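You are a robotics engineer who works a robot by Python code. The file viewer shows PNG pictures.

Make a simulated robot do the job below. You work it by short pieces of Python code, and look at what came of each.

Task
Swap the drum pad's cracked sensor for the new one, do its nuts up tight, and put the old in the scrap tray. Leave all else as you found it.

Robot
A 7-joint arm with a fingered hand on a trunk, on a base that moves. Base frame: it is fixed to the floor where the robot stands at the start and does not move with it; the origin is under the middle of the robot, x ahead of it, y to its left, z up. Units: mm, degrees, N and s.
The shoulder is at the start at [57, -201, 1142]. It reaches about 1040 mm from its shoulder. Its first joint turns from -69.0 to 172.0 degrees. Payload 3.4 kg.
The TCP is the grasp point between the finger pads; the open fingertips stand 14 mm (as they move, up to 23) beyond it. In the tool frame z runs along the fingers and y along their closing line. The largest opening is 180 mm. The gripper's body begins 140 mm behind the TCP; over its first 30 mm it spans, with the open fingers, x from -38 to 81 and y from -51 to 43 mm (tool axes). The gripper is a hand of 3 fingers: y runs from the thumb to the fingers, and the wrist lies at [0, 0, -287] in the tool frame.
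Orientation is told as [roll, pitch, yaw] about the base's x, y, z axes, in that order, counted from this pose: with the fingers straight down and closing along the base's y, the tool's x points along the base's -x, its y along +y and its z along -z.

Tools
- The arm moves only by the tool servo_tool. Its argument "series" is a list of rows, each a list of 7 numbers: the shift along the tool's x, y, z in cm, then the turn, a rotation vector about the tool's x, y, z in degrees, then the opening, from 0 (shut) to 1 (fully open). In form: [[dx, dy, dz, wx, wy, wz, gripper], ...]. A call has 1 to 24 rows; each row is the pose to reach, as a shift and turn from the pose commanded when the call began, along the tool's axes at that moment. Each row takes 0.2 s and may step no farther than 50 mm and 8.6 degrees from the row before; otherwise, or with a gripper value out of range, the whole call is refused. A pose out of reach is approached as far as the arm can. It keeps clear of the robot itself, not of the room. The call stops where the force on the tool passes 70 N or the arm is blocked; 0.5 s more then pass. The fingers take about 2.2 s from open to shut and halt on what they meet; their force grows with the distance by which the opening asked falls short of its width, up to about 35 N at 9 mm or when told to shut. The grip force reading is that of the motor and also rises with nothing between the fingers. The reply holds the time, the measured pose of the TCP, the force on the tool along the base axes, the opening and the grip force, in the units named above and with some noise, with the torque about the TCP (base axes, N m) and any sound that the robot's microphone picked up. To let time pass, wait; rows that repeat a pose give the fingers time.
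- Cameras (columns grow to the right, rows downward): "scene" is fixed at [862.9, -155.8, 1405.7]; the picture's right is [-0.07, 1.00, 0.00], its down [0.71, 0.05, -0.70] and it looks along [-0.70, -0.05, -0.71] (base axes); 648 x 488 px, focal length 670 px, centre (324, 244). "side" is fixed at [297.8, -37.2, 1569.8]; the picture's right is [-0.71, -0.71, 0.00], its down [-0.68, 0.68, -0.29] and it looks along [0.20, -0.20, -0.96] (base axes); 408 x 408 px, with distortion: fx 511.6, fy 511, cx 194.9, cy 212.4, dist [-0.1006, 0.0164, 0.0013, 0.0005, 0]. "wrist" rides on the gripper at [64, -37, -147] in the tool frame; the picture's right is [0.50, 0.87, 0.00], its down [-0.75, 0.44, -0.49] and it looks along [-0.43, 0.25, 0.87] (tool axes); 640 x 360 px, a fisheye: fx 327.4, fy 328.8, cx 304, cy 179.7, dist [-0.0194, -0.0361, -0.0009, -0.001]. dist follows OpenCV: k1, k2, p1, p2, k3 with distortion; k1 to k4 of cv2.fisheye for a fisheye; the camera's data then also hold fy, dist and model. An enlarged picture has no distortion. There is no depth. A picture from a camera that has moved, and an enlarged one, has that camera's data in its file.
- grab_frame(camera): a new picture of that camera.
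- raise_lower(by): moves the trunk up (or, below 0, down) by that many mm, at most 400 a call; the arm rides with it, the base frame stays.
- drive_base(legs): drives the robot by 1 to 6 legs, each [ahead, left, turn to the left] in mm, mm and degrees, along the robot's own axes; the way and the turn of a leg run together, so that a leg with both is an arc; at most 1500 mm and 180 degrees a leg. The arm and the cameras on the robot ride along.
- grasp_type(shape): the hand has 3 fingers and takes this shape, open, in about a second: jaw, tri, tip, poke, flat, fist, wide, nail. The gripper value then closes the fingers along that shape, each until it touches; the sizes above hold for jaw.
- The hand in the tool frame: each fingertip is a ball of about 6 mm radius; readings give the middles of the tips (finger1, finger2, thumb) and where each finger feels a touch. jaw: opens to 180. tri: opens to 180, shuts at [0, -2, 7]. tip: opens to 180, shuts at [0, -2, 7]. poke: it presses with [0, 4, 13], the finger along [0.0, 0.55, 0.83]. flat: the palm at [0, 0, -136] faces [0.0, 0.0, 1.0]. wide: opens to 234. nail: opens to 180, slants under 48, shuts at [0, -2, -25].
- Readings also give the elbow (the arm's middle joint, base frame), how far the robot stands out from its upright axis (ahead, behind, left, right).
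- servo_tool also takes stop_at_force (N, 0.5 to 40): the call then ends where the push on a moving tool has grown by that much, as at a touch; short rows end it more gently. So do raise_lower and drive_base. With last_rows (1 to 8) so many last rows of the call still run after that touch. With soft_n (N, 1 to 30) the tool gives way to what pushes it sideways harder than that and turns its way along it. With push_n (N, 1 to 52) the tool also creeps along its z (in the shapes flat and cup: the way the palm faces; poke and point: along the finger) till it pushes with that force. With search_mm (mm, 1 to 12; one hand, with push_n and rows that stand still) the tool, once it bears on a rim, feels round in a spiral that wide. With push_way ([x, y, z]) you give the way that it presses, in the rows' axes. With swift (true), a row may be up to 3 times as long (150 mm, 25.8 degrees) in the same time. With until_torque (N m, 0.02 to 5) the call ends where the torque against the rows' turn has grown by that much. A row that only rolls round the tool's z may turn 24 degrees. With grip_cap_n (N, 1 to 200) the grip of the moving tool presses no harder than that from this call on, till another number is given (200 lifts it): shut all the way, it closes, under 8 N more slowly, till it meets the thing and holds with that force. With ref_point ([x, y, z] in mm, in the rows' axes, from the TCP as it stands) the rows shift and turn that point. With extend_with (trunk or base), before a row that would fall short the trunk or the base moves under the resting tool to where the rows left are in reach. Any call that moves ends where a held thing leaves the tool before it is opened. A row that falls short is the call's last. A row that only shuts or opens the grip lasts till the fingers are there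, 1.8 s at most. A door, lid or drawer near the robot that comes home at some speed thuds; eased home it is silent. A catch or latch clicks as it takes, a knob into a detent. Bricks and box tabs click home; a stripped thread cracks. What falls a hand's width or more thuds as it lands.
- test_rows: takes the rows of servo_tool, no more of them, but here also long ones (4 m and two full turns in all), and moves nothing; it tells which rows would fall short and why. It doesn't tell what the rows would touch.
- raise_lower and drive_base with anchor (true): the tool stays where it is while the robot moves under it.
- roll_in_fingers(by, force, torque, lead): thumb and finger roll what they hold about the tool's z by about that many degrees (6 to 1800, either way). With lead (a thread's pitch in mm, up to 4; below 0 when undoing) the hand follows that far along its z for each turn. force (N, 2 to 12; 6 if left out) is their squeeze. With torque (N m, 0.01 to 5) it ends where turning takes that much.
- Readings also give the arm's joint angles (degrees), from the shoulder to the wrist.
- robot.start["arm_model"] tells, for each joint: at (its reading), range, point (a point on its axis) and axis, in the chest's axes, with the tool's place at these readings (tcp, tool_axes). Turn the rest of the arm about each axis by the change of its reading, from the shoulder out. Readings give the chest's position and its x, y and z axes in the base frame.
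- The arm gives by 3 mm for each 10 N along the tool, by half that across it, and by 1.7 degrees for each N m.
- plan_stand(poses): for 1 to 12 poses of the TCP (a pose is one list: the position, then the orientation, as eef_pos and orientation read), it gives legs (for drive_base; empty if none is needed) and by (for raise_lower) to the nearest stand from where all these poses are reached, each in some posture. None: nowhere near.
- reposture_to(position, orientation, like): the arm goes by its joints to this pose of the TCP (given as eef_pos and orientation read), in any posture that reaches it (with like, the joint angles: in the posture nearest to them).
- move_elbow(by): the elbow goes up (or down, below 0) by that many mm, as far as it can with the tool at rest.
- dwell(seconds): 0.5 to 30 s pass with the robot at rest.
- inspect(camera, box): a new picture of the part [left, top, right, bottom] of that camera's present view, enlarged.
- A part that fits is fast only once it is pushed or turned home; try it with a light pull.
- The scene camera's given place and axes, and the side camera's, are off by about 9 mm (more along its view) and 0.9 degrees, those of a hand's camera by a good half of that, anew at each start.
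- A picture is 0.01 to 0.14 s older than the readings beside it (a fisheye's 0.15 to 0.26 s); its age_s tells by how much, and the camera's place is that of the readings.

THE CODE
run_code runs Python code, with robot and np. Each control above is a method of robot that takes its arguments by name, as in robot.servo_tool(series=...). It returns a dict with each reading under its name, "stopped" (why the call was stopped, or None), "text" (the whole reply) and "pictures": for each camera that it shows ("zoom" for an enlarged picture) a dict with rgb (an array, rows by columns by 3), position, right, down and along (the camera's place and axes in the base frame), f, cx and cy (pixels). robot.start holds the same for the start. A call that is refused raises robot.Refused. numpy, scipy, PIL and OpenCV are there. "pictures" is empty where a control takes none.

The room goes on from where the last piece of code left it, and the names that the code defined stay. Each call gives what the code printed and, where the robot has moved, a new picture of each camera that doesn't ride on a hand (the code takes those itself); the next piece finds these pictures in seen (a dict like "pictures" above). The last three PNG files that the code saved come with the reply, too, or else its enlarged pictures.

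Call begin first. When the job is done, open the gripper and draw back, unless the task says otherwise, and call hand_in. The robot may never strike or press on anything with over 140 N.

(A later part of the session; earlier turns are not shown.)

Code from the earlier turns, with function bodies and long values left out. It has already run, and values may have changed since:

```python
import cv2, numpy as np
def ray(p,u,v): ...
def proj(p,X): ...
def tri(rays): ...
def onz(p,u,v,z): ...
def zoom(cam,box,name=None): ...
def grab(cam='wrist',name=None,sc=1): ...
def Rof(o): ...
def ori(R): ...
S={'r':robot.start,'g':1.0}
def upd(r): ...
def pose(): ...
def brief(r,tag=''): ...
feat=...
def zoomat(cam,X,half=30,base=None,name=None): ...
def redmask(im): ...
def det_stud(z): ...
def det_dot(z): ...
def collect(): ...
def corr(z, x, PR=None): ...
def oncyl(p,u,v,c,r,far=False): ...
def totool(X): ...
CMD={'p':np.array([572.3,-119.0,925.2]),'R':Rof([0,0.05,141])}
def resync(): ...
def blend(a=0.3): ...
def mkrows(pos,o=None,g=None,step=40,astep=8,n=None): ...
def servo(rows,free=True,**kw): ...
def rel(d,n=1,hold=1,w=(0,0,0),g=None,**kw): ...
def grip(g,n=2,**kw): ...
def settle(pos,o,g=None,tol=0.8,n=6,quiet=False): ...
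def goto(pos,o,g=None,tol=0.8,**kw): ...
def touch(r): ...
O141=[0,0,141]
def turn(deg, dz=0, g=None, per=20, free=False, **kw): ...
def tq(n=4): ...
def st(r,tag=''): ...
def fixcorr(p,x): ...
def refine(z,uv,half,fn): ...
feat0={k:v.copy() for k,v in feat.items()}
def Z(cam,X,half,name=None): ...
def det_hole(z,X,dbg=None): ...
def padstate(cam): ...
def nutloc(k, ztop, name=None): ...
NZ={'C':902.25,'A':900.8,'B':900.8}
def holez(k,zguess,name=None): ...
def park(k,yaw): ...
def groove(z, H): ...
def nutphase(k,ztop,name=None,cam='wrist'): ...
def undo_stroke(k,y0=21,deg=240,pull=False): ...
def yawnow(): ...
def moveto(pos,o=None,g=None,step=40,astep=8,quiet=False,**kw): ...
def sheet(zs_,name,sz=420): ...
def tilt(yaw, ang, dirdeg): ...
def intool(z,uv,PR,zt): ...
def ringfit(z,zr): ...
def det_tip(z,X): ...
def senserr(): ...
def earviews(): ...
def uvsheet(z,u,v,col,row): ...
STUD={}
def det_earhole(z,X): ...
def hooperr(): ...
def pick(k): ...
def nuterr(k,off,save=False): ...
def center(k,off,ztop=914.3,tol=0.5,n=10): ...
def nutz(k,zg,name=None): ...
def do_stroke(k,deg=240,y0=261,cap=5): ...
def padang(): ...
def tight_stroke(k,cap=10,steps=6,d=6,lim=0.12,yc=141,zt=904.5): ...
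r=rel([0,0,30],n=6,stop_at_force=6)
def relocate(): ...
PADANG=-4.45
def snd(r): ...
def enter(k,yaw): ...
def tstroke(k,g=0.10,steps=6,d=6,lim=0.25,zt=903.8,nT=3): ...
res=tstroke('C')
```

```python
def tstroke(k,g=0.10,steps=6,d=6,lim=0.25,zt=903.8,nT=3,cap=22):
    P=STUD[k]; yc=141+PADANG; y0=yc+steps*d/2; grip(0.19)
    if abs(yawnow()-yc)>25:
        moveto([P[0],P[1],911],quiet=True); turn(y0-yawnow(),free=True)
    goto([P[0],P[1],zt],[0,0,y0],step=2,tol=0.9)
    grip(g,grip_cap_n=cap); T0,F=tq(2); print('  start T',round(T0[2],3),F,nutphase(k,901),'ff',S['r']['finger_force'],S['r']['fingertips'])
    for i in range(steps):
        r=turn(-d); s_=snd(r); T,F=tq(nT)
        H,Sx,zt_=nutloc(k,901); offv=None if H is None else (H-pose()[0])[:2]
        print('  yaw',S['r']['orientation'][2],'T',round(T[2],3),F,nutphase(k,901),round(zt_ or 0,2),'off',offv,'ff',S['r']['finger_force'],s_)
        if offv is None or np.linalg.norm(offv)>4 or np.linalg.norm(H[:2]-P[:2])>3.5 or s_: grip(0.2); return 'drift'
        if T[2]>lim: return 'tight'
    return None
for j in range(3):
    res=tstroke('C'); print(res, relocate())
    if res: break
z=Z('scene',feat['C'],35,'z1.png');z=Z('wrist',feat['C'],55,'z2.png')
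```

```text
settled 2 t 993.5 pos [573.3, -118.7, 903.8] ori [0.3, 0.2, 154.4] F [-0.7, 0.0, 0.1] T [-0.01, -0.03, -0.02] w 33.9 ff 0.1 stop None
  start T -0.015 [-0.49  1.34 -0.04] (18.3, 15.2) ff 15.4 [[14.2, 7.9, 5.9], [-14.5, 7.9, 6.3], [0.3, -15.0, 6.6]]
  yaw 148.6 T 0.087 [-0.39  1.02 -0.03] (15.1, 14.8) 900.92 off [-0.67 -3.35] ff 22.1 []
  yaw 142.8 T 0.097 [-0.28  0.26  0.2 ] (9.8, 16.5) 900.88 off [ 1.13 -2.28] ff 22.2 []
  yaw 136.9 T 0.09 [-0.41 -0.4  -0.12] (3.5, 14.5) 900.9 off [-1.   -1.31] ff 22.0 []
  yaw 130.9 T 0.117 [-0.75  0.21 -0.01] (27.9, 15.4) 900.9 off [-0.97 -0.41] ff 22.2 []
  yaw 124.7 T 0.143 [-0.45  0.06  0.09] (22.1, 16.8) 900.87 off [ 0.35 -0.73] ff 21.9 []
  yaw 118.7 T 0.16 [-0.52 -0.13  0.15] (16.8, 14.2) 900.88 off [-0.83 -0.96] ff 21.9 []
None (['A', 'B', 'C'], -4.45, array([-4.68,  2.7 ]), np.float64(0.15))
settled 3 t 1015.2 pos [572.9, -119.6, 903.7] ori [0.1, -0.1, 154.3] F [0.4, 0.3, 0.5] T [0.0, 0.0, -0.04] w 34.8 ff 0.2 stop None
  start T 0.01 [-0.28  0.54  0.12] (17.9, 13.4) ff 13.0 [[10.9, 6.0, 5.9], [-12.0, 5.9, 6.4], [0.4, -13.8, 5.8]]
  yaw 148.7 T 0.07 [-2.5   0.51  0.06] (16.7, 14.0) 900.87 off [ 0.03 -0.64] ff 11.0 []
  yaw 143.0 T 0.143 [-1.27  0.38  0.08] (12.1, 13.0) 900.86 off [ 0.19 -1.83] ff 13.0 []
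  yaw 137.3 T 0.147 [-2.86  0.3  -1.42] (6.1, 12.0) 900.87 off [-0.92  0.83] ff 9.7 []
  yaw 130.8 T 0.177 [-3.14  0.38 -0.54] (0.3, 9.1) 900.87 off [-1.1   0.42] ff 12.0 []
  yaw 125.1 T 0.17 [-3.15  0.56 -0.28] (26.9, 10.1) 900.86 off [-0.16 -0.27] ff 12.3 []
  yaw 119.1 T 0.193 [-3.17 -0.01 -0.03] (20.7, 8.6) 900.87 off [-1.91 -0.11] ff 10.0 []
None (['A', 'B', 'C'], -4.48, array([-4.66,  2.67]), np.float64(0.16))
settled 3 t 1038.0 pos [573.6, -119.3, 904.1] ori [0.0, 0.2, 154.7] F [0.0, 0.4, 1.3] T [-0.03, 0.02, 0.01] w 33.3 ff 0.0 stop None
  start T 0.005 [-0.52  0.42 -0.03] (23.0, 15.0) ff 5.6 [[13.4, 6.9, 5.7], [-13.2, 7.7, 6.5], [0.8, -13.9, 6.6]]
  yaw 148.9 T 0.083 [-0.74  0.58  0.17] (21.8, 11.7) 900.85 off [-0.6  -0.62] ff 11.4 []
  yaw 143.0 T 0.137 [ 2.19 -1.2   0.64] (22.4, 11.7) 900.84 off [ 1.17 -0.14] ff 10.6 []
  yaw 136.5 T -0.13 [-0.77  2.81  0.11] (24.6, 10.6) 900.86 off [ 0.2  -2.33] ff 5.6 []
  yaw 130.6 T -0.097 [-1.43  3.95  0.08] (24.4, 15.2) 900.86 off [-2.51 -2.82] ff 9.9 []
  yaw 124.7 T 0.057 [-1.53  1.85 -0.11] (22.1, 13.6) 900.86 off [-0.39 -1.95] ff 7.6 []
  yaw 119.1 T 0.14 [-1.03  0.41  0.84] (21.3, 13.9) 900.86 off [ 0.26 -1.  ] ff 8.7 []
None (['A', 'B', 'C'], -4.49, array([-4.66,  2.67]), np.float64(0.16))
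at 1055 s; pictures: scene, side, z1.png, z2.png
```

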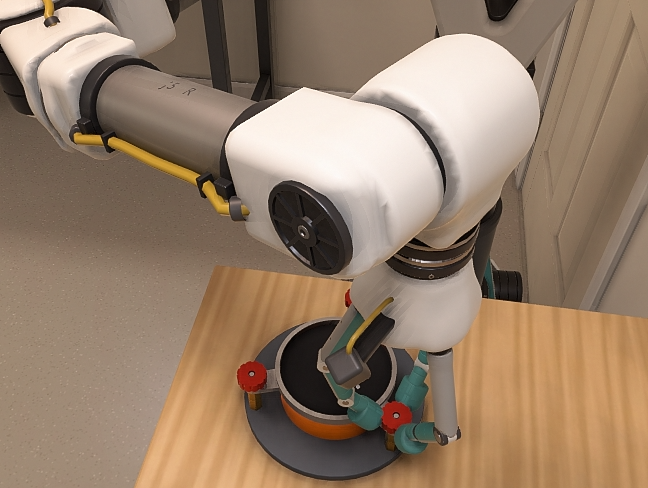

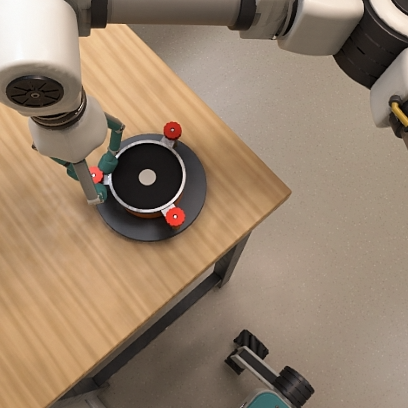

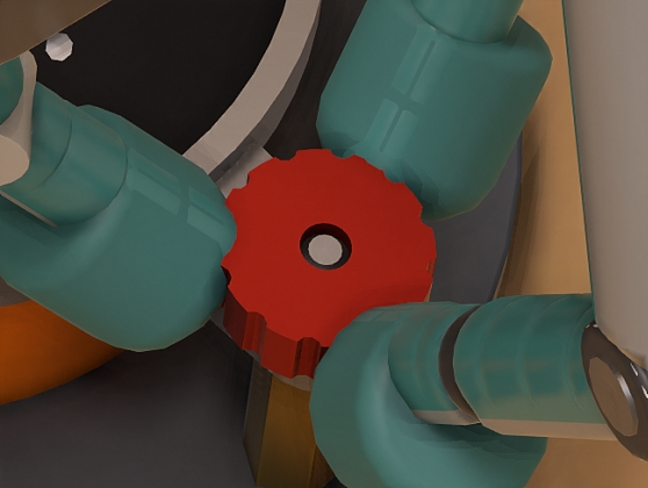

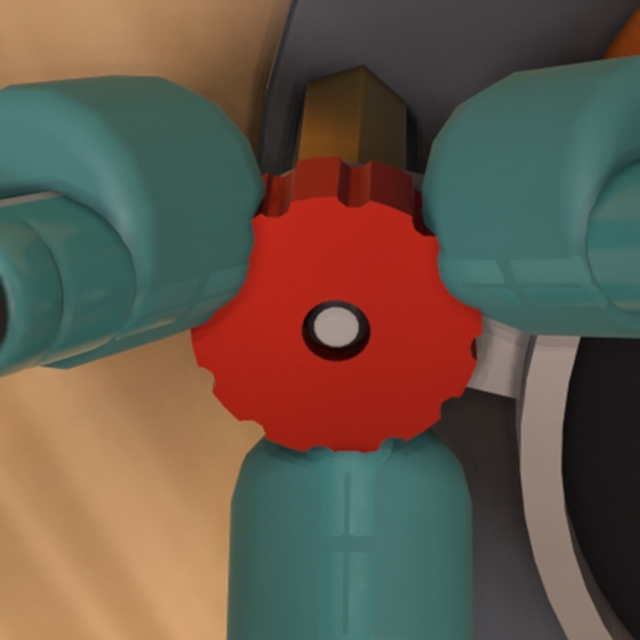

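```python
def tstroke(k,g=0.09,steps=6,d=6,lim=0.27,zt=904.5,nT=3,cap=22,need=18):
    P=STUD[k]; yc=141+PADANG; y0=yc+steps*d/2; grip(0.19)
    if abs(yawnow()-yc)>25:
        moveto([P[0],P[1],911],quiet=True); turn(y0-yawnow(),free=True)
    for a in range(4):
        goto([P[0],P[1],zt],[0,0,y0],step=2,tol=0.9)
        grip(g,grip_cap_n=cap); T0,F=tq(3); print('  start T',round(T0[2],3),F,nutphase(k,901),'ff',S['r']['finger_force'],S['r']['fingertips'],S['r'].get('touch'))
        if S['r']['finger_force']>need: break
        grip(0.19); rel([0,0,2],hold=2)
    else: return 'nogrip'
    Tm=0
    for i in range(steps):
        r=turn(-d); s_=snd(r); T,F=tq(nT)
        H,Sx,zt_=nutloc(k,901); offv=None if H is None else (H-pose()[0])[:2]
        print('  yaw',S['r']['orientation'][2],'T',round(T[2],3),F,nutphase(k,901),round(zt_ or 0,2),'off',offv,'ff',S['r']['finger_force'],s_)
        if offv is None or np.linalg.norm(offv)>4 or np.linalg.norm(H[:2]-P[:2])>3.5 or s_: grip(0.2); return 'drift'
        if T[2]>lim: return 'tight'
        if T[2]<Tm-0.08: grip(0.2); return 'slip'
        Tm=max(Tm,T[2])
    return None
print(nutphase('C',901,cam='side'),nutphase('C',901,cam='scene'))
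res=tstroke('C'); print(res, relocate())
z=Z('scene',feat['C'],35,'z1.png');z=Z('wrist',feat['C'],55,'z2.png')
```

```text
None (21.7, 14.0)
settled 2 t 1059.0 pos [573.0, -119.1, 904.8] ori [0.0, 0.2, 154.5] F [0.9, 1.0, -0.1] T [0.02, 0.03, 0.01] w 35.4 ff 0.0 stop None
  start T 0.02 [ 1.    2.27 -0.05] (22.3, 14.5) ff 19.6 [[14.4, 8.0, 6.6], [-14.4, 8.6, 6.5], [-0.1, -14.5, 6.8]] [[10.9, 7.5, 6.4], [-11.7, 6.4, 6.5], [-1.1, -11.7, 6.9]]
  yaw 148.7 T 0.157 [ 0.08  2.   -0.2 ] (21.7, 12.2) 900.84 off [-0.24  0.1 ] ff 19.4 []
  yaw 143.1 T 0.21 [ 2.11  1.46 -0.23] (17.0, 14.1) 900.83 off [-0.23  0.83] ff 21.2 []
  yaw 137.3 T 0.243 [ 2.5   0.87 -1.74] (9.9, 13.5) 900.84 off [-0.83  0.51] ff 21.9 []
  yaw 130.9 T 0.273 [ 2.84  0.5  -2.44] (4.0, 14.7) 900.84 off [-0.37  2.07] ff 21.1 []
tight (['A', 'B', 'C'], -4.49, array([-4.66,  2.66]), np.float64(0.16))
at 1072 s; pictures: scene, side, z1.png, z2.png
```

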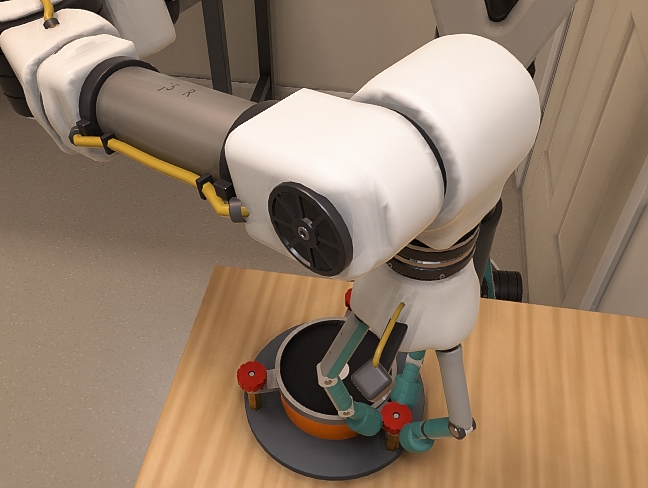

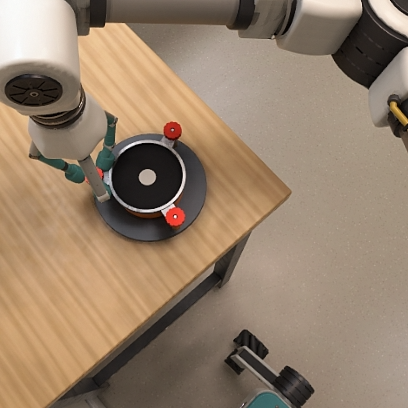

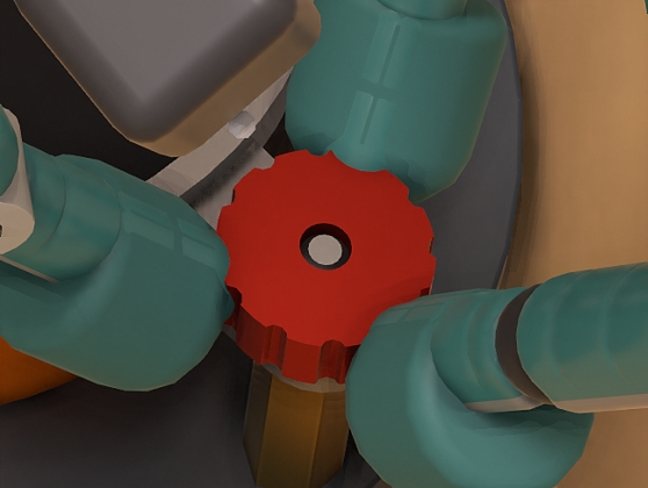

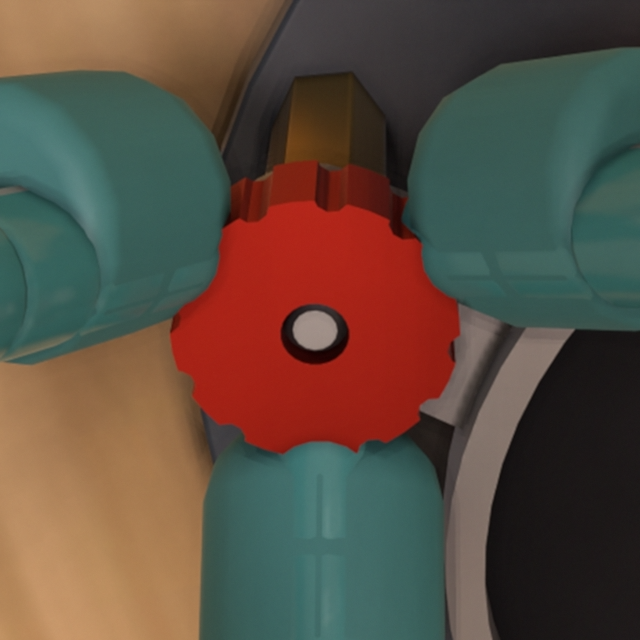

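```python
grip(0.2); print('C after release',nutphase('C',901),nutphase('C',901,cam='scene'))
enter('A',261); NZ['A']=901.3
do_stroke('A',deg=130)
for j in range(6):
    res=tstroke('A'); print(res, relocate())
    if res in('tight','drift','nogrip'): break
z=Z('scene',feat['A'],35,'z1.png');z=Z('wrist',feat['A'],55,'z2.png')
```

```text
C after release (4.9, 19.9) (4.9, 20.1)
settled 0 t 1081.0 pos [449.0, -156.2, 910.2] ori [0.1, 0.2, -99.0] F [-0.4, -0.3, 0.0] T [-0.03, 0.01, -0.02] w 36.2 ff 0.1 stop None
turn [450.6, -155.4, 907.4] 131.1 F [-0.7, 0.1, -0.3] Tz 0.04 w 23.4 ff 4.6 ['touch: [[11.2, 5.8, 6.9], [-11.3, 5.8, 7.1], [-0.1, -13.5, 7.1]]'] 
  exp 900.94 {'scene': (np.float64(900.85), 0.0)} 900.892904828203 (28.2, 16.6)
settled 0 t 1088.7 pos [449.5, -156.5, 905.4] ori [0.4, -0.1, 154.3] F [0.6, -0.3, 0.3] T [0.04, 0.04, -0.01] w 34.4 ff 0.0 stop None
  start T 0.053 [-0.08  1.94  0.09] (27.0, 15.6) ff 22.3 [[12.3, 7.0, 6.3], [-12.9, 7.5, 6.4], [0.2, -16.0, 6.2]] [[11.5, 6.3, 6.2], [-10.1, 7.2, 5.7], [0.1, -12.1, 6.4]]
  yaw 148.7 T 0.03 [0.23 0.24 0.06] (18.3, 14.7) 900.86 off [0.56 0.2 ] ff 21.6 []
  yaw 142.6 T 0.053 [-1.21 -1.47 -0.02] (15.9, 15.0) 900.87 off [ 0.54 -0.02] ff 22.5 []
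  yaw 136.7 T 0.047 [-0.21 -2.06  0.04] (7.7, 14.5) 900.86 off [ 0.83 -0.49] ff 21.9 []
  yaw 130.6 T 0.043 [-0.81  0.48 -3.32] (2.6, 13.7) 900.85 off [-0.55 -0.66] ff 22.4 []
  yaw 124.7 T 0.06 [-0.6  -1.73 -1.24] (26.5, 13.1) 900.86 off [-1.61 -0.69] ff 21.5 []
  yaw 118.8 T 0.087 [-0.39  0.96 -0.52] (19.4, 15.3) 900.83 off [ 1.59 -2.46] ff 22.2 []
None (['A', 'B', 'C'], -5.81, array([-4.53,  1.63]), np.float64(0.03))
settled 3 t 1112.7 pos [450.0, -155.0, 904.1] ori [0.1, 0.1, 154.7] F [-0.2, 1.0, 0.5] T [0.0, 0.01, -0.03] w 33.5 ff 0.1 stop None
  start T 0.003 [0.39 1.1  0.02] (20.1, 17.5) ff 15.5 [[13.8, 8.2, 6.5], [-13.8, 8.1, 6.7], [-0.4, -15.9, 6.1]] [[11.1, 6.2, 7.5], [-11.0, 6.2, 7.4], [0.0, -12.7, 6.6]]
settled 2 t 1119.9 pos [450.6, -154.7, 904.8] ori [0.1, 0.1, 154.7] F [-0.5, -0.1, 0.4] T [0.0, -0.03, 0.03] w 33.5 ff 0.0 stop None
  start T 0.0 [-0.36  1.09  0.05] (19.9, 15.4) ff 15.8 [[14.1, 7.7, 5.6], [-14.0, 7.9, 7.3], [0.4, -15.6, 5.4]] [[10.9, 5.8, 6.1], [-10.9, 7.4, 7.1], [0.0, -12.5, 5.8]]
settled 0 t 1125.4 pos [450.4, -155.7, 904.4] ori [0.1, 0.1, 154.7] F [-1.0, 0.0, 0.0] T [0.0, -0.02, 0.03] w 34.0 ff 0.0 stop None
  start T -0.003 [-0.17  0.7   0.18] (20.0, 15.1) ff 15.2 [[13.1, 8.5, 6.6], [-14.7, 7.7, 7.6], [0.2, -15.7, 6.4]] [[9.7, 6.3, 7.2], [-11.6, 5.8, 6.4], [0.3, -13.5, 6.0]]
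settled 1 t 1131.5 pos [450.4, -156.0, 905.1] ori [-0.4, -0.1, 154.4] F [-0.6, 0.4, 0.6] T [0.03, -0.03, 0.02] w 34.2 ff 0.0 stop None
  start T 0.013 [-0.19  0.96 -0.13] (20.6, 14.5) ff 15.1 [[13.6, 7.0, 6.4], [-14.2, 8.6, 7.5], [-0.1, -15.2, 5.7]] [[11.3, 7.0, 5.8], [-10.8, 5.6, 6.7], [-0.5, -12.6, 5.6]]
nogrip (['A', 'B', 'C'], -5.9, array([-4.64,  1.43]), np.float64(0.07))
at 1137 s; pictures: scene, side, z1.png, z2.png
```

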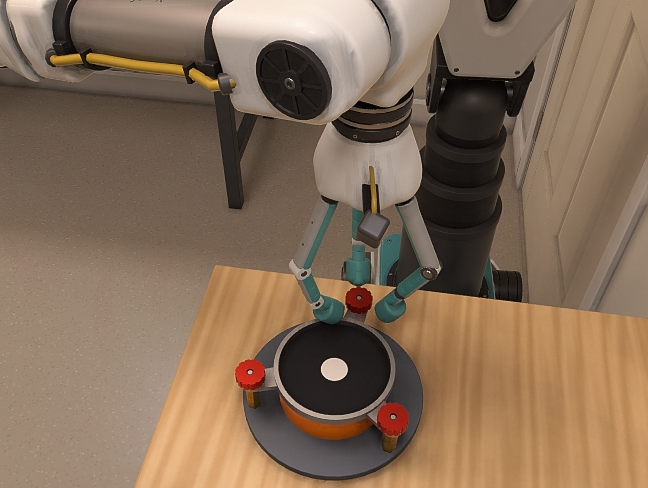

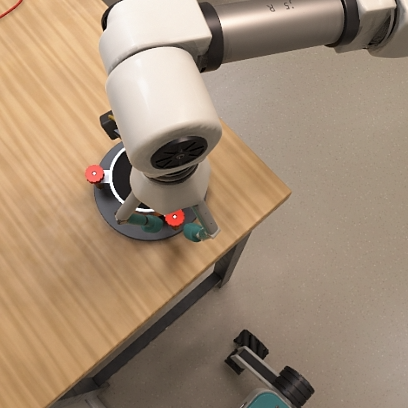

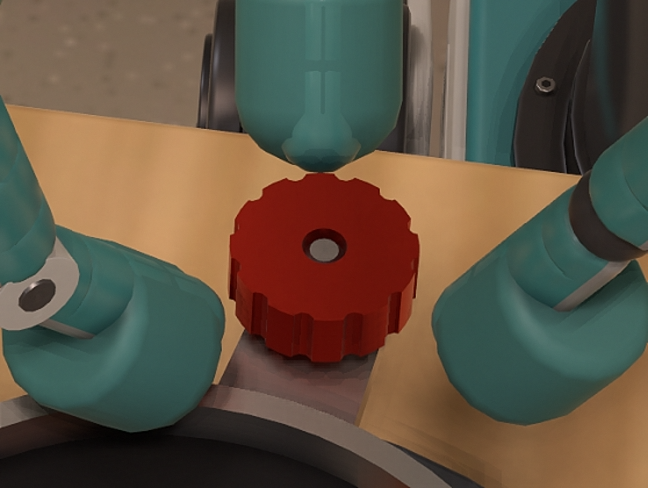

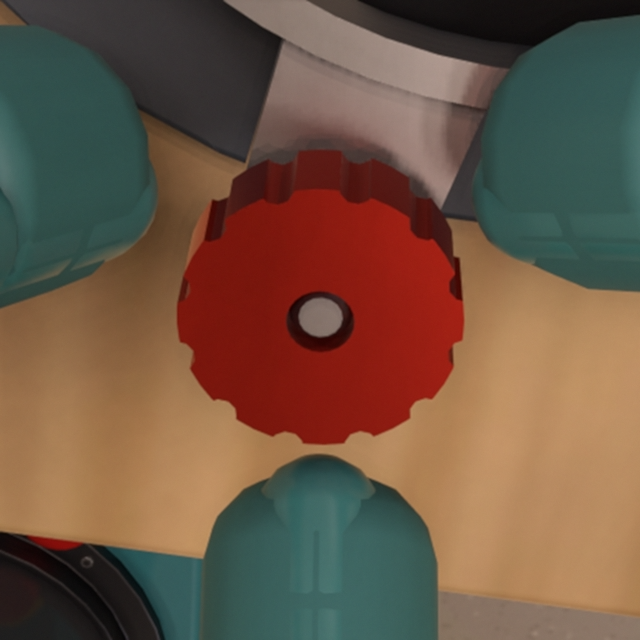

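```python
PADANG=-5.9
for j in range(5):
    res=tstroke('A',need=13.5); print(res, relocate())
    if res in('tight','drift','nogrip'): break
z=Z('scene',feat['A'],35,'z1.png');z=Z('wrist',feat['A'],55,'z2.png')
```

```text
settled 1 t 1138.5 pos [450.7, -155.0, 904.8] ori [-0.1, -0.3, 152.9] F [-0.6, -0.3, 0.1] T [-0.02, -0.01, 0.0] w 35.0 ff 0.0 stop None
  start T 0.013 [-0.47  1.21  0.16] (20.3, 14.8) ff 15.9 [[14.4, 8.0, 6.2], [-14.3, 8.4, 7.5], [0.0, -16.6, 5.1]] [[10.0, 5.4, 6.3], [-11.0, 6.4, 7.4], [0.5, -12.0, 5.2]]
  yaw 147.3 T 0.093 [ 0.18  1.06 -0.06] (16.6, 14.1) 900.82 off [-0.48 -0.14] ff 21.9 []
  yaw 141.0 T 0.103 [-0.45  0.17 -0.02] (10.5, 14.6) 900.82 off [-0.03 -0.23] ff 21.9 []
  yaw 135.3 T 0.137 [-0.14  0.12  0.13] (5.0, 16.6) 900.81 off [-0.06 -1.32] ff 22.0 []
  yaw 129.3 T 0.147 [-0.04  0.85  0.1 ] (29.1, 16.8) 900.8 off [-0.02 -2.19] ff 22.0 []
  yaw 123.4 T 0.157 [ 0.38  0.23 -0.2 ] (23.3, 13.6) 900.81 off [-0.36  0.08] ff 22.0 []
  yaw 117.4 T 0.17 [-0.01  0.28 -0.09] (17.6, 15.4) 900.79 off [-1.85  0.47] ff 21.9 []
None (['A', 'B', 'C'], -5.92, array([-4.6 ,  1.43]), np.float64(0.04))
settled 2 t 1159.5 pos [450.5, -155.2, 905.5] ori [0.0, -0.1, 152.9] F [0.2, 0.9, 0.4] T [-0.03, 0.02, 0.06] w 34.2 ff 0.0 stop None
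  start T 0.023 [-0.27  1.16 -0.01] (18.3, 14.8) ff 15.0 [[13.3, 8.4, 5.7], [-14.4, 8.1, 6.7], [-0.8, -15.8, 6.2]] [[10.0, 6.2, 5.5], [-11.4, 5.3, 7.7], [0.3, -13.8, 6.6]]
  yaw 147.6 T 0.123 [-0.79  0.99  0.03] (17.0, 14.6) 900.79 off [-0.13  1.15] ff 22.1 []
  yaw 141.4 T 0.167 [-0.26  0.26 -0.04] (10.9, 16.1) 900.78 off [-0.25 -0.62] ff 22.1 []
  yaw 135.8 T 0.2 [-0.1   0.19 -0.21] (4.5, 15.7) 900.78 off [-0.25  0.84] ff 21.6 []
  yaw 129.5 T 0.217 [-0.05  0.35  0.02] (29.4, 15.3) 900.78 off [0.46 0.27] ff 21.5 []
  yaw 123.4 T 0.25 [-0.77  0.79  0.01] (23.8, 15.8) 900.78 off [0.37 0.43] ff 21.7 []
  yaw 117.8 T 0.247 [-0.55 -2.17  0.07] (19.1, 15.3) 900.78 off [ 1.65 -0.69] ff 21.8 []
None (['A', 'B', 'C'], -5.93, array([-4.6 ,  1.43]), np.float64(0.03))
settled 0 t 1178.8 pos [450.4, -155.1, 903.9] ori [0.0, -0.1, 153.0] F [0.4, 0.2, 0.4] T [-0.01, 0.06, 0.0] w 34.3 ff 0.1 stop None
  start T 0.03 [0.38 1.86 0.12] (20.3, 15.4) ff 22.0 [[14.0, 8.0, 6.0], [-13.2, 9.6, 7.1], [0.7, -14.8, 6.3]] [[11.0, 7.1, 5.9], [-10.4, 7.2, 7.7], [-0.1, -11.6, 5.2]]
  yaw 147.3 T 0.12 [-0.47  3.06  0.41] (19.7, 15.4) 900.76 off [-0.02 -1.69] ff 21.7 []
  yaw 141.7 T 0.253 [-0.77  2.8  -0.02] (15.8, 14.9) 900.78 off [ 0.8  -2.16] ff 22.2 []
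  yaw 136.0 T 0.303 [-0.33  1.06  0.15] (9.3, 16.3) 900.76 off [ 1.33 -1.79] ff 22.1 []
tight (['A', 'B', 'C'], -5.92, array([-4.64,  1.42]), np.float64(0.07))
at 1189 s; pictures: scene, side, z1.png, z2.png
```

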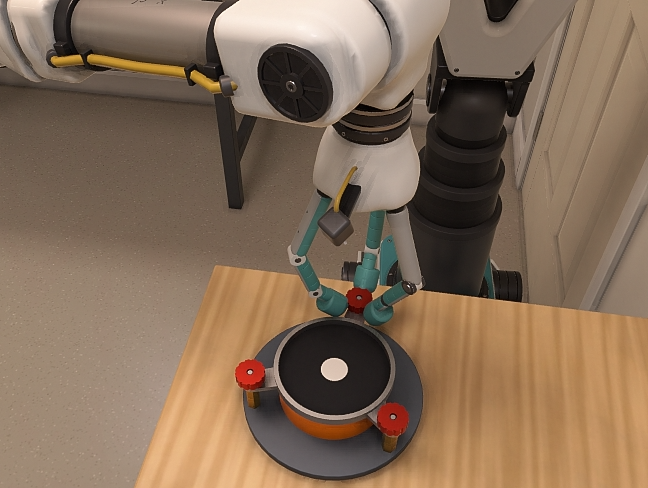

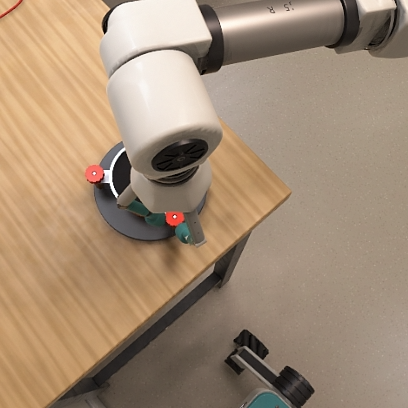

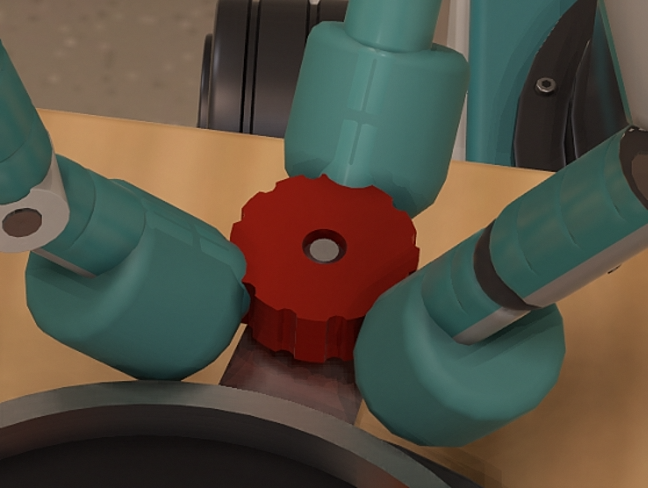

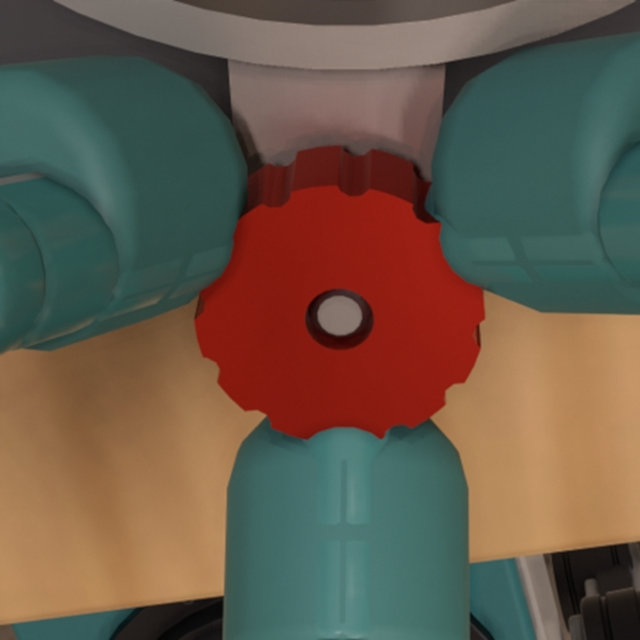

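```python
grip(0.2); print('A after release',nutphase('A',901),nutphase('A',901,cam='scene'))
enter('B',153)
for j in range(4):
    res=tstroke('B',need=13.5); print(res, relocate())
    if res in('tight','drift','nogrip'): break
z=Z('scene',feat['B'],35,'z1.png');z=Z('wrist',feat['B'],55,'z2.png')
if res=='tight':
    grip(0.2); print('B after release',nutphase('B',901),nutphase('B',901,cam='scene'))
    enter('C',153)
    res=tstroke('C',need=13.5,d=4,steps=8,lim=0.265); print(res, relocate())
    z=Z('wrist',feat['C'],55,'z3.png')
```

```text
A after release (10.6, 22.7) (10.6, 20.0)
settled 5 t 1198.7 pos [540.7, -245.9, 910.7] ori [0.0, -0.1, 153.0] F [-0.2, 0.2, 0.1] T [0.01, -0.01, 0.0] w 36.3 ff 0.0 stop None
settled 0 t 1200.6 pos [541.0, -245.8, 904.1] ori [0.0, -0.1, 153.0] F [0.1, 0.5, -0.2] T [-0.02, -0.01, 0.03] w 34.8 ff 0.1 stop None
  start T -0.053 [ 2.27 -0.64  0.06] (5.2, 13.8) ff 22.2 [[12.0, 7.3, 6.0], [-14.5, 9.3, 6.5], [-0.1, -15.5, 5.2]] [[9.2, 5.1, 5.8], [-11.7, 6.9, 6.3], [-1.1, -14.6, 5.7]]
  yaw 147.0 T 0.063 [-0.44 -2.3   0.21] (4.5, 15.4) 900.79 off [ 0.83 -0.  ] ff 21.8 []
  yaw 141.6 T 0.07 [-2.79  0.58 -0.05] (3.6, 14.4) 900.8 off [ 0.17 -1.68] ff 21.8 []
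  yaw 135.5 T 0.09 [-1.59  1.98 -0.11] (3.3, 15.4) 900.8 off [-0.07 -1.39] ff 21.6 []
  yaw 129.5 T 0.217 [-0.69  3.15  0.08] (1.2, 14.5) 900.78 off [-0.57 -1.12] ff 22.0 []
  yaw 123.5 T 0.14 [-0.28  1.59 -0.18] (21.1, 16.0) 900.83 off [ 0.29 -1.66] ff 21.6 []
  yaw 117.5 T 0.137 [-0.63  3.3  -0.02] (20.9, 13.1) 900.85 off [-1.76 -1.42] ff 21.8 []
None (['A', 'B', 'C'], -5.92, array([-4.64,  1.42]), np.float64(0.07))
settled 1 t 1220.8 pos [541.1, -245.7, 904.9] ori [0.1, 0.0, 153.1] F [0.1, -0.1, -0.5] T [-0.01, -0.02, -0.01] w 34.3 ff 0.1 stop None
  start T 0.033 [-0.1   1.57 -0.24] (21.8, 15.7) ff 22.2 [[14.1, 8.1, 5.3], [-14.4, 9.3, 7.4], [-0.3, -15.4, 6.1]] [[11.1, 5.6, 6.5], [-10.8, 7.1, 6.1], [-0.5, -12.2, 5.8]]
  yaw 147.4 T 0.167 [-1.51  3.23 -0.11] (20.7, 13.9) 900.78 off [ 1.31 -0.09] ff 22.2 []
  yaw 141.8 T 0.263 [-0.52  1.03 -0.01] (16.2, 12.8) 900.78 off [ 0.31 -1.35] ff 21.5 []
  yaw 135.6 T 0.29 [-0.21  0.32 -0.22] (10.3, 12.7) 900.79 off [ 0.93 -1.17] ff 22.1 []
tight (['A', 'B', 'C'], -5.92, array([-4.63,  1.4 ]), np.float64(0.07))
B after release (10.8, 19.8) (10.7, 17.1)
settled 5 t 1240.5 pos [573.9, -122.2, 909.1] ori [-0.3, -0.2, 153.3] F [-0.2, -0.6, 0.5] T [-0.02, 0.0, -0.01] w 35.8 ff 0.0 stop None
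settled 0 t 1242.2 pos [574.5, -121.8, 903.9] ori [-0.2, 0.2, 151.1] F [0.0, 1.2, 0.2] T [0.05, 0.0, -0.03] w 33.4 ff 0.0 stop None
  start T -0.057 [-0.35  0.39 -0.06] (5.8, 11.1) ff 22.3 [[10.6, 8.5, 5.9], [-11.0, 6.5, 6.0], [0.1, -12.6, 4.4]] [[10.9, 6.6, 5.8], [-11.0, 6.4, 5.6], [-0.4, -13.0, 4.7]]
  yaw 147.1 T -0.037 [-1.13  0.33  0.08] (6.3, 10.0) 900.84 off [-0.47 -0.6 ] ff 14.7 []
  yaw 143.2 T 0.047 [-2.44 -0.27 -0.18] (4.7, 13.1) 900.84 off [ 0.87 -1.34] ff 20.4 []
  yaw 139.6 T 0.133 [-3.11 -0.51 -0.14] (3.2, 12.7) 900.84 off [-1.39 -1.22] ff 20.3 []
  yaw 135.5 T 0.227 [-2.62 -1.11 -0.07] (2.6, 11.5) 900.85 off [ 0.38 -1.11] ff 20.4 []
  yaw 131.6 T 0.277 [-1.21 -1.01  0.11] (28.7, 8.5) 900.84 off [ 0.93 -0.78] ff 21.3 []
tight (['A', 'B', 'C'], -5.93, array([-4.65,  1.39]), np.float64(0.16))
at 1256 s; pictures: scene, side, z1.png, z2.png, z3.png
```

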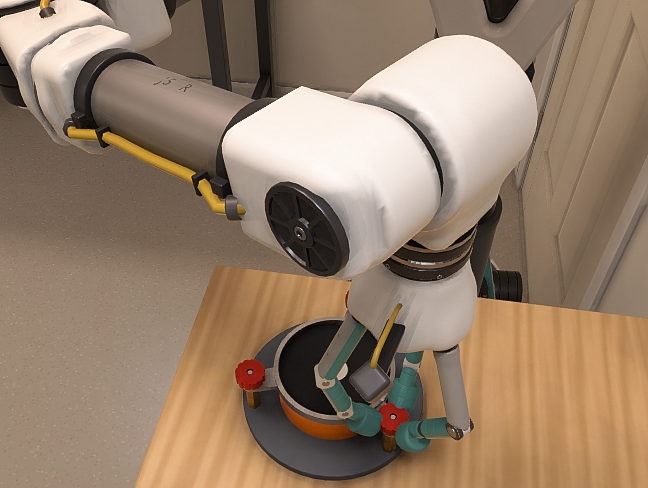

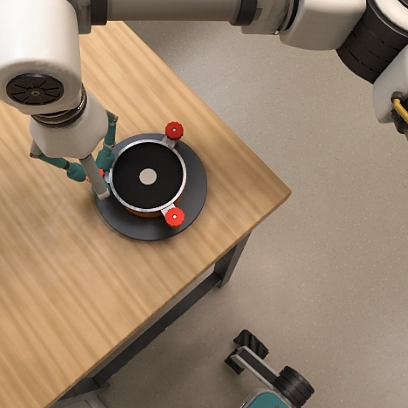

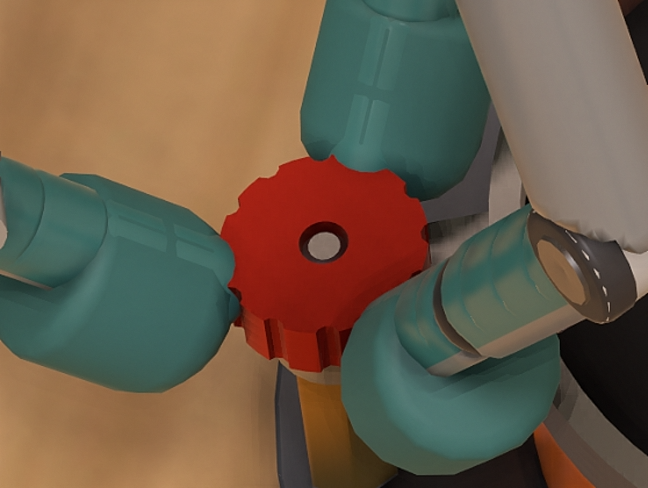

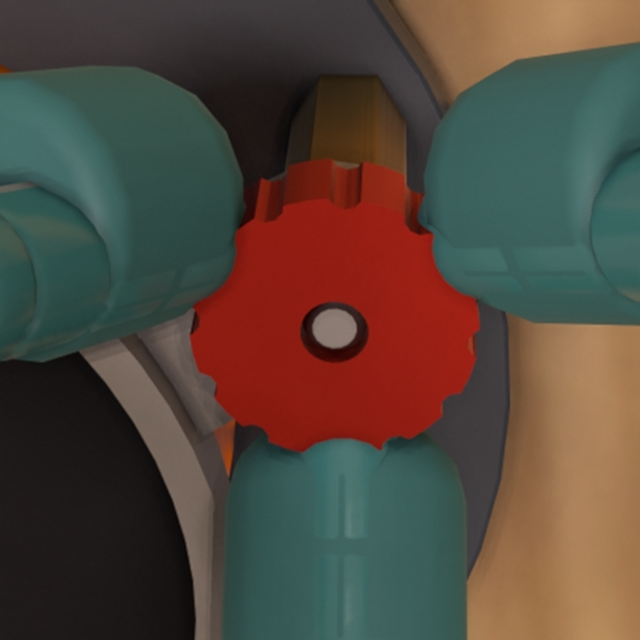

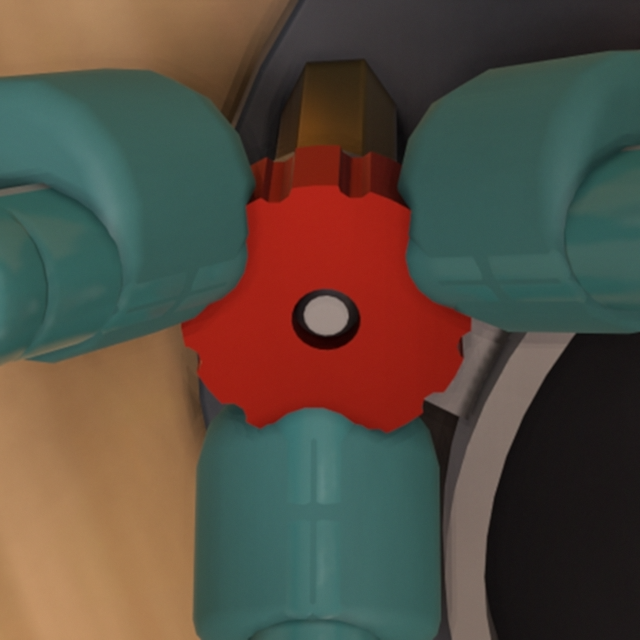

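```python
grip(0.22); rel([0,0,40],n=6); print(relocate())
moveto([600,-40,1000],[0,0,60],g=0.6,step=25)
moveto([650,30,1000],[0,0,30],g=1.0,step=25); upd(robot.dwell(seconds=0.5))
w=grab('wrist','w1.png',1.6)
z=Z('wrist',[772,112,855],70,'z1.png')
moveto([520,-120,1060],[0,0,0],step=30)
r=moveto([416,-271,1040],[0,0,0],step=30)
r=upd(robot.dwell(seconds=2)); print(r['text'])
print(relocate())
for k in 'ABC': print(k,nutphase(k,901,cam='scene'))
z=Z('scene',feat['O'],110,'z2.png')
```

```text
(['A', 'B', 'C'], -5.93, array([-4.65,  1.39]), np.float64(0.16))
 t 1261.5 pos [599.9, -37.7, 997.8] ori [0.1, 0.1, 59.7] F [0.3, 0.3, 0.6] T [-0.01, 0.05, 0.04] w 106.6 ff 0.1 stop None
 t 1262.7 pos [651.0, 30.2, 1000.3] ori [0.0, -0.2, 30.0] F [0.9, 0.1, 0.0] T [-0.01, -0.04, -0.02] w 179.8 ff 0.1 stop None
 t 1265.2 pos [520.1, -120.7, 1059.6] ori [-0.1, -0.1, 0.0] F [0.3, 0.4, -0.4] T [0.02, -0.02, 0.0] w 179.8 ff 0.0 stop None
 t 1267.2 pos [414.4, -272.0, 1040.7] ori [0.0, -0.3, 0.2] F [0.1, -0.1, 0.6] T [-0.01, -0.02, -0.03] w 179.8 ff 0.1 stop None
time: 1269.2
eef_pos: [414.4, -271.7, 1040.7]
orientation: [0.0, -0.1, 0.0]
ft_force: [0.3, 0.1, 0.3]
mean force: [-0.01, -0.04, 0.05]
ft_torque: [0.02, -0.01, 0.02]
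gripper_width: 179.8
finger_force: 0.1
shape: tip
fingertips: [[83.9, 48.4, 7.8], [-83.3, 48.1, 6.8], [0.0, -95.8, 6.9]]
joint angles: [122.0, 67.1, -88.3, 113.7, -71.2, 108.1, 139.7]
elbow: [223.6, -542.3, 1210.8]
trunk travel left (down, up): [-244.0, 299.0]
robot x, y, heading: [-3.0, -0.5, -0.1]
stands out: [520.0, 255.0, 236.0, 623.0]
chest position: [42.7, -6.9, 1136.6]
chest axes: [[0.991, 0.0007, -0.134], [0.0, 1.0, 0.0052], [0.134, -0.0051, 0.991]]
(['A', 'B', 'C'], -5.93, array([-4.61,  1.4 ]), np.float64(0.07))
A (10.7, 19.3)
B (10.8, 19.8)
C (1.0, 20.1)
at 1269 s; pictures: scene, side, w1.png, z1.png, z2.png
```

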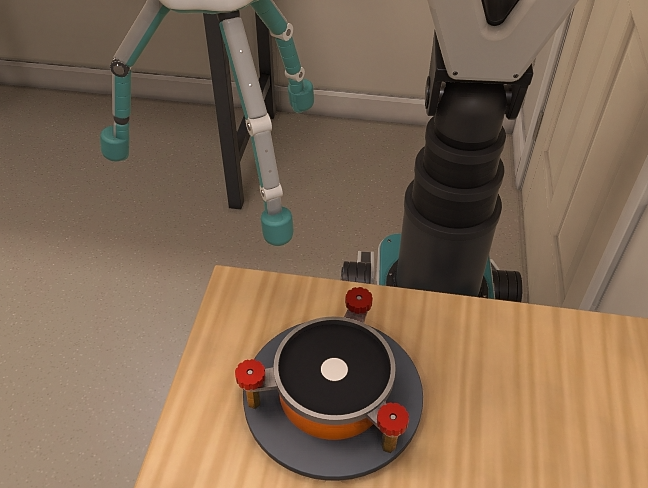

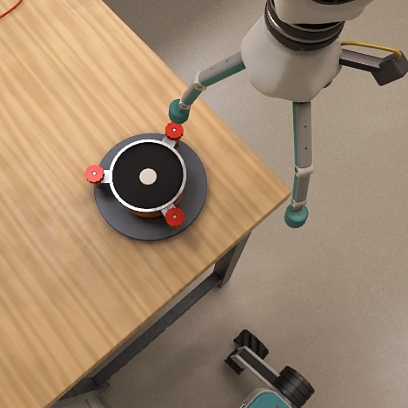

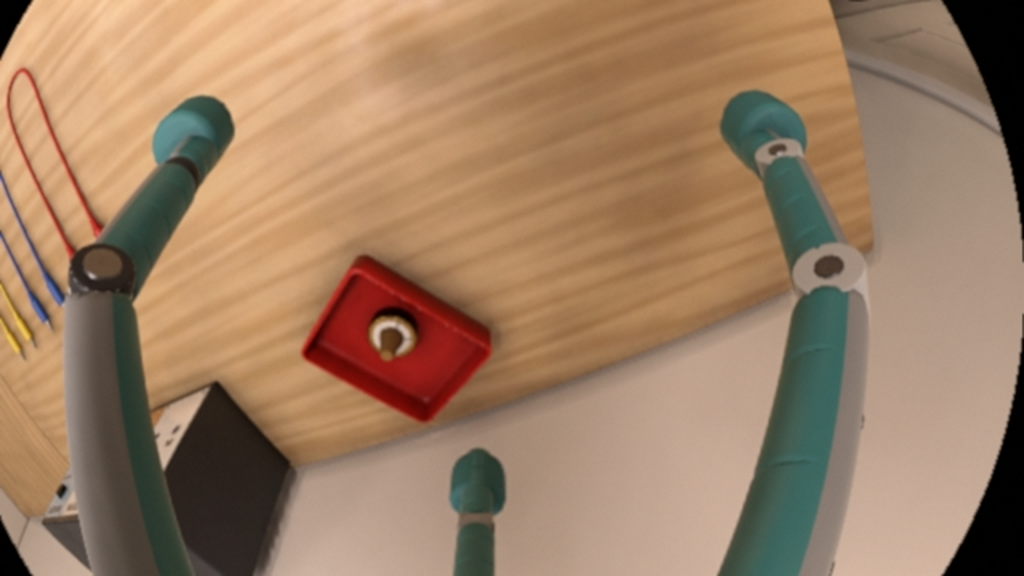

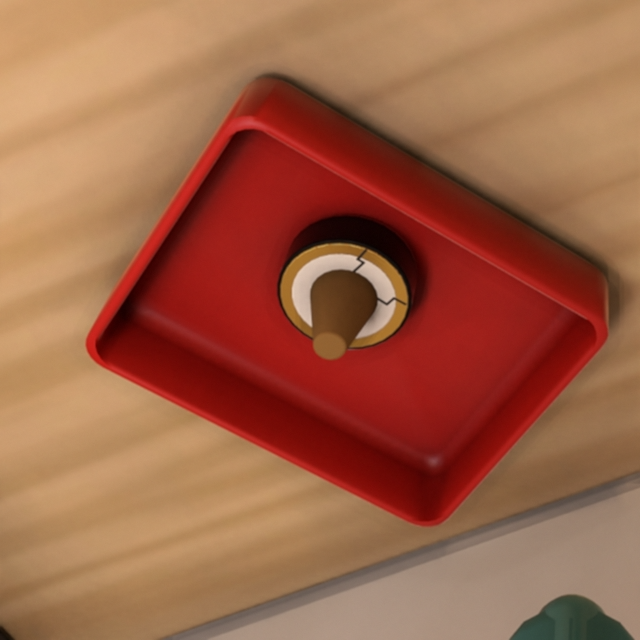

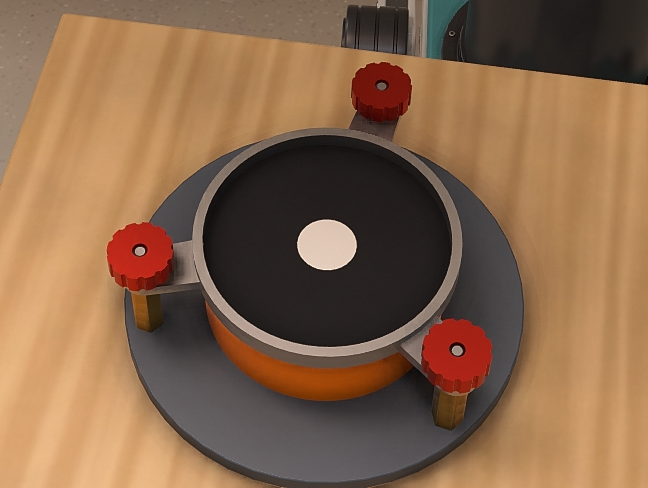

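Request:
hand_in()

```text
Handed in.
```

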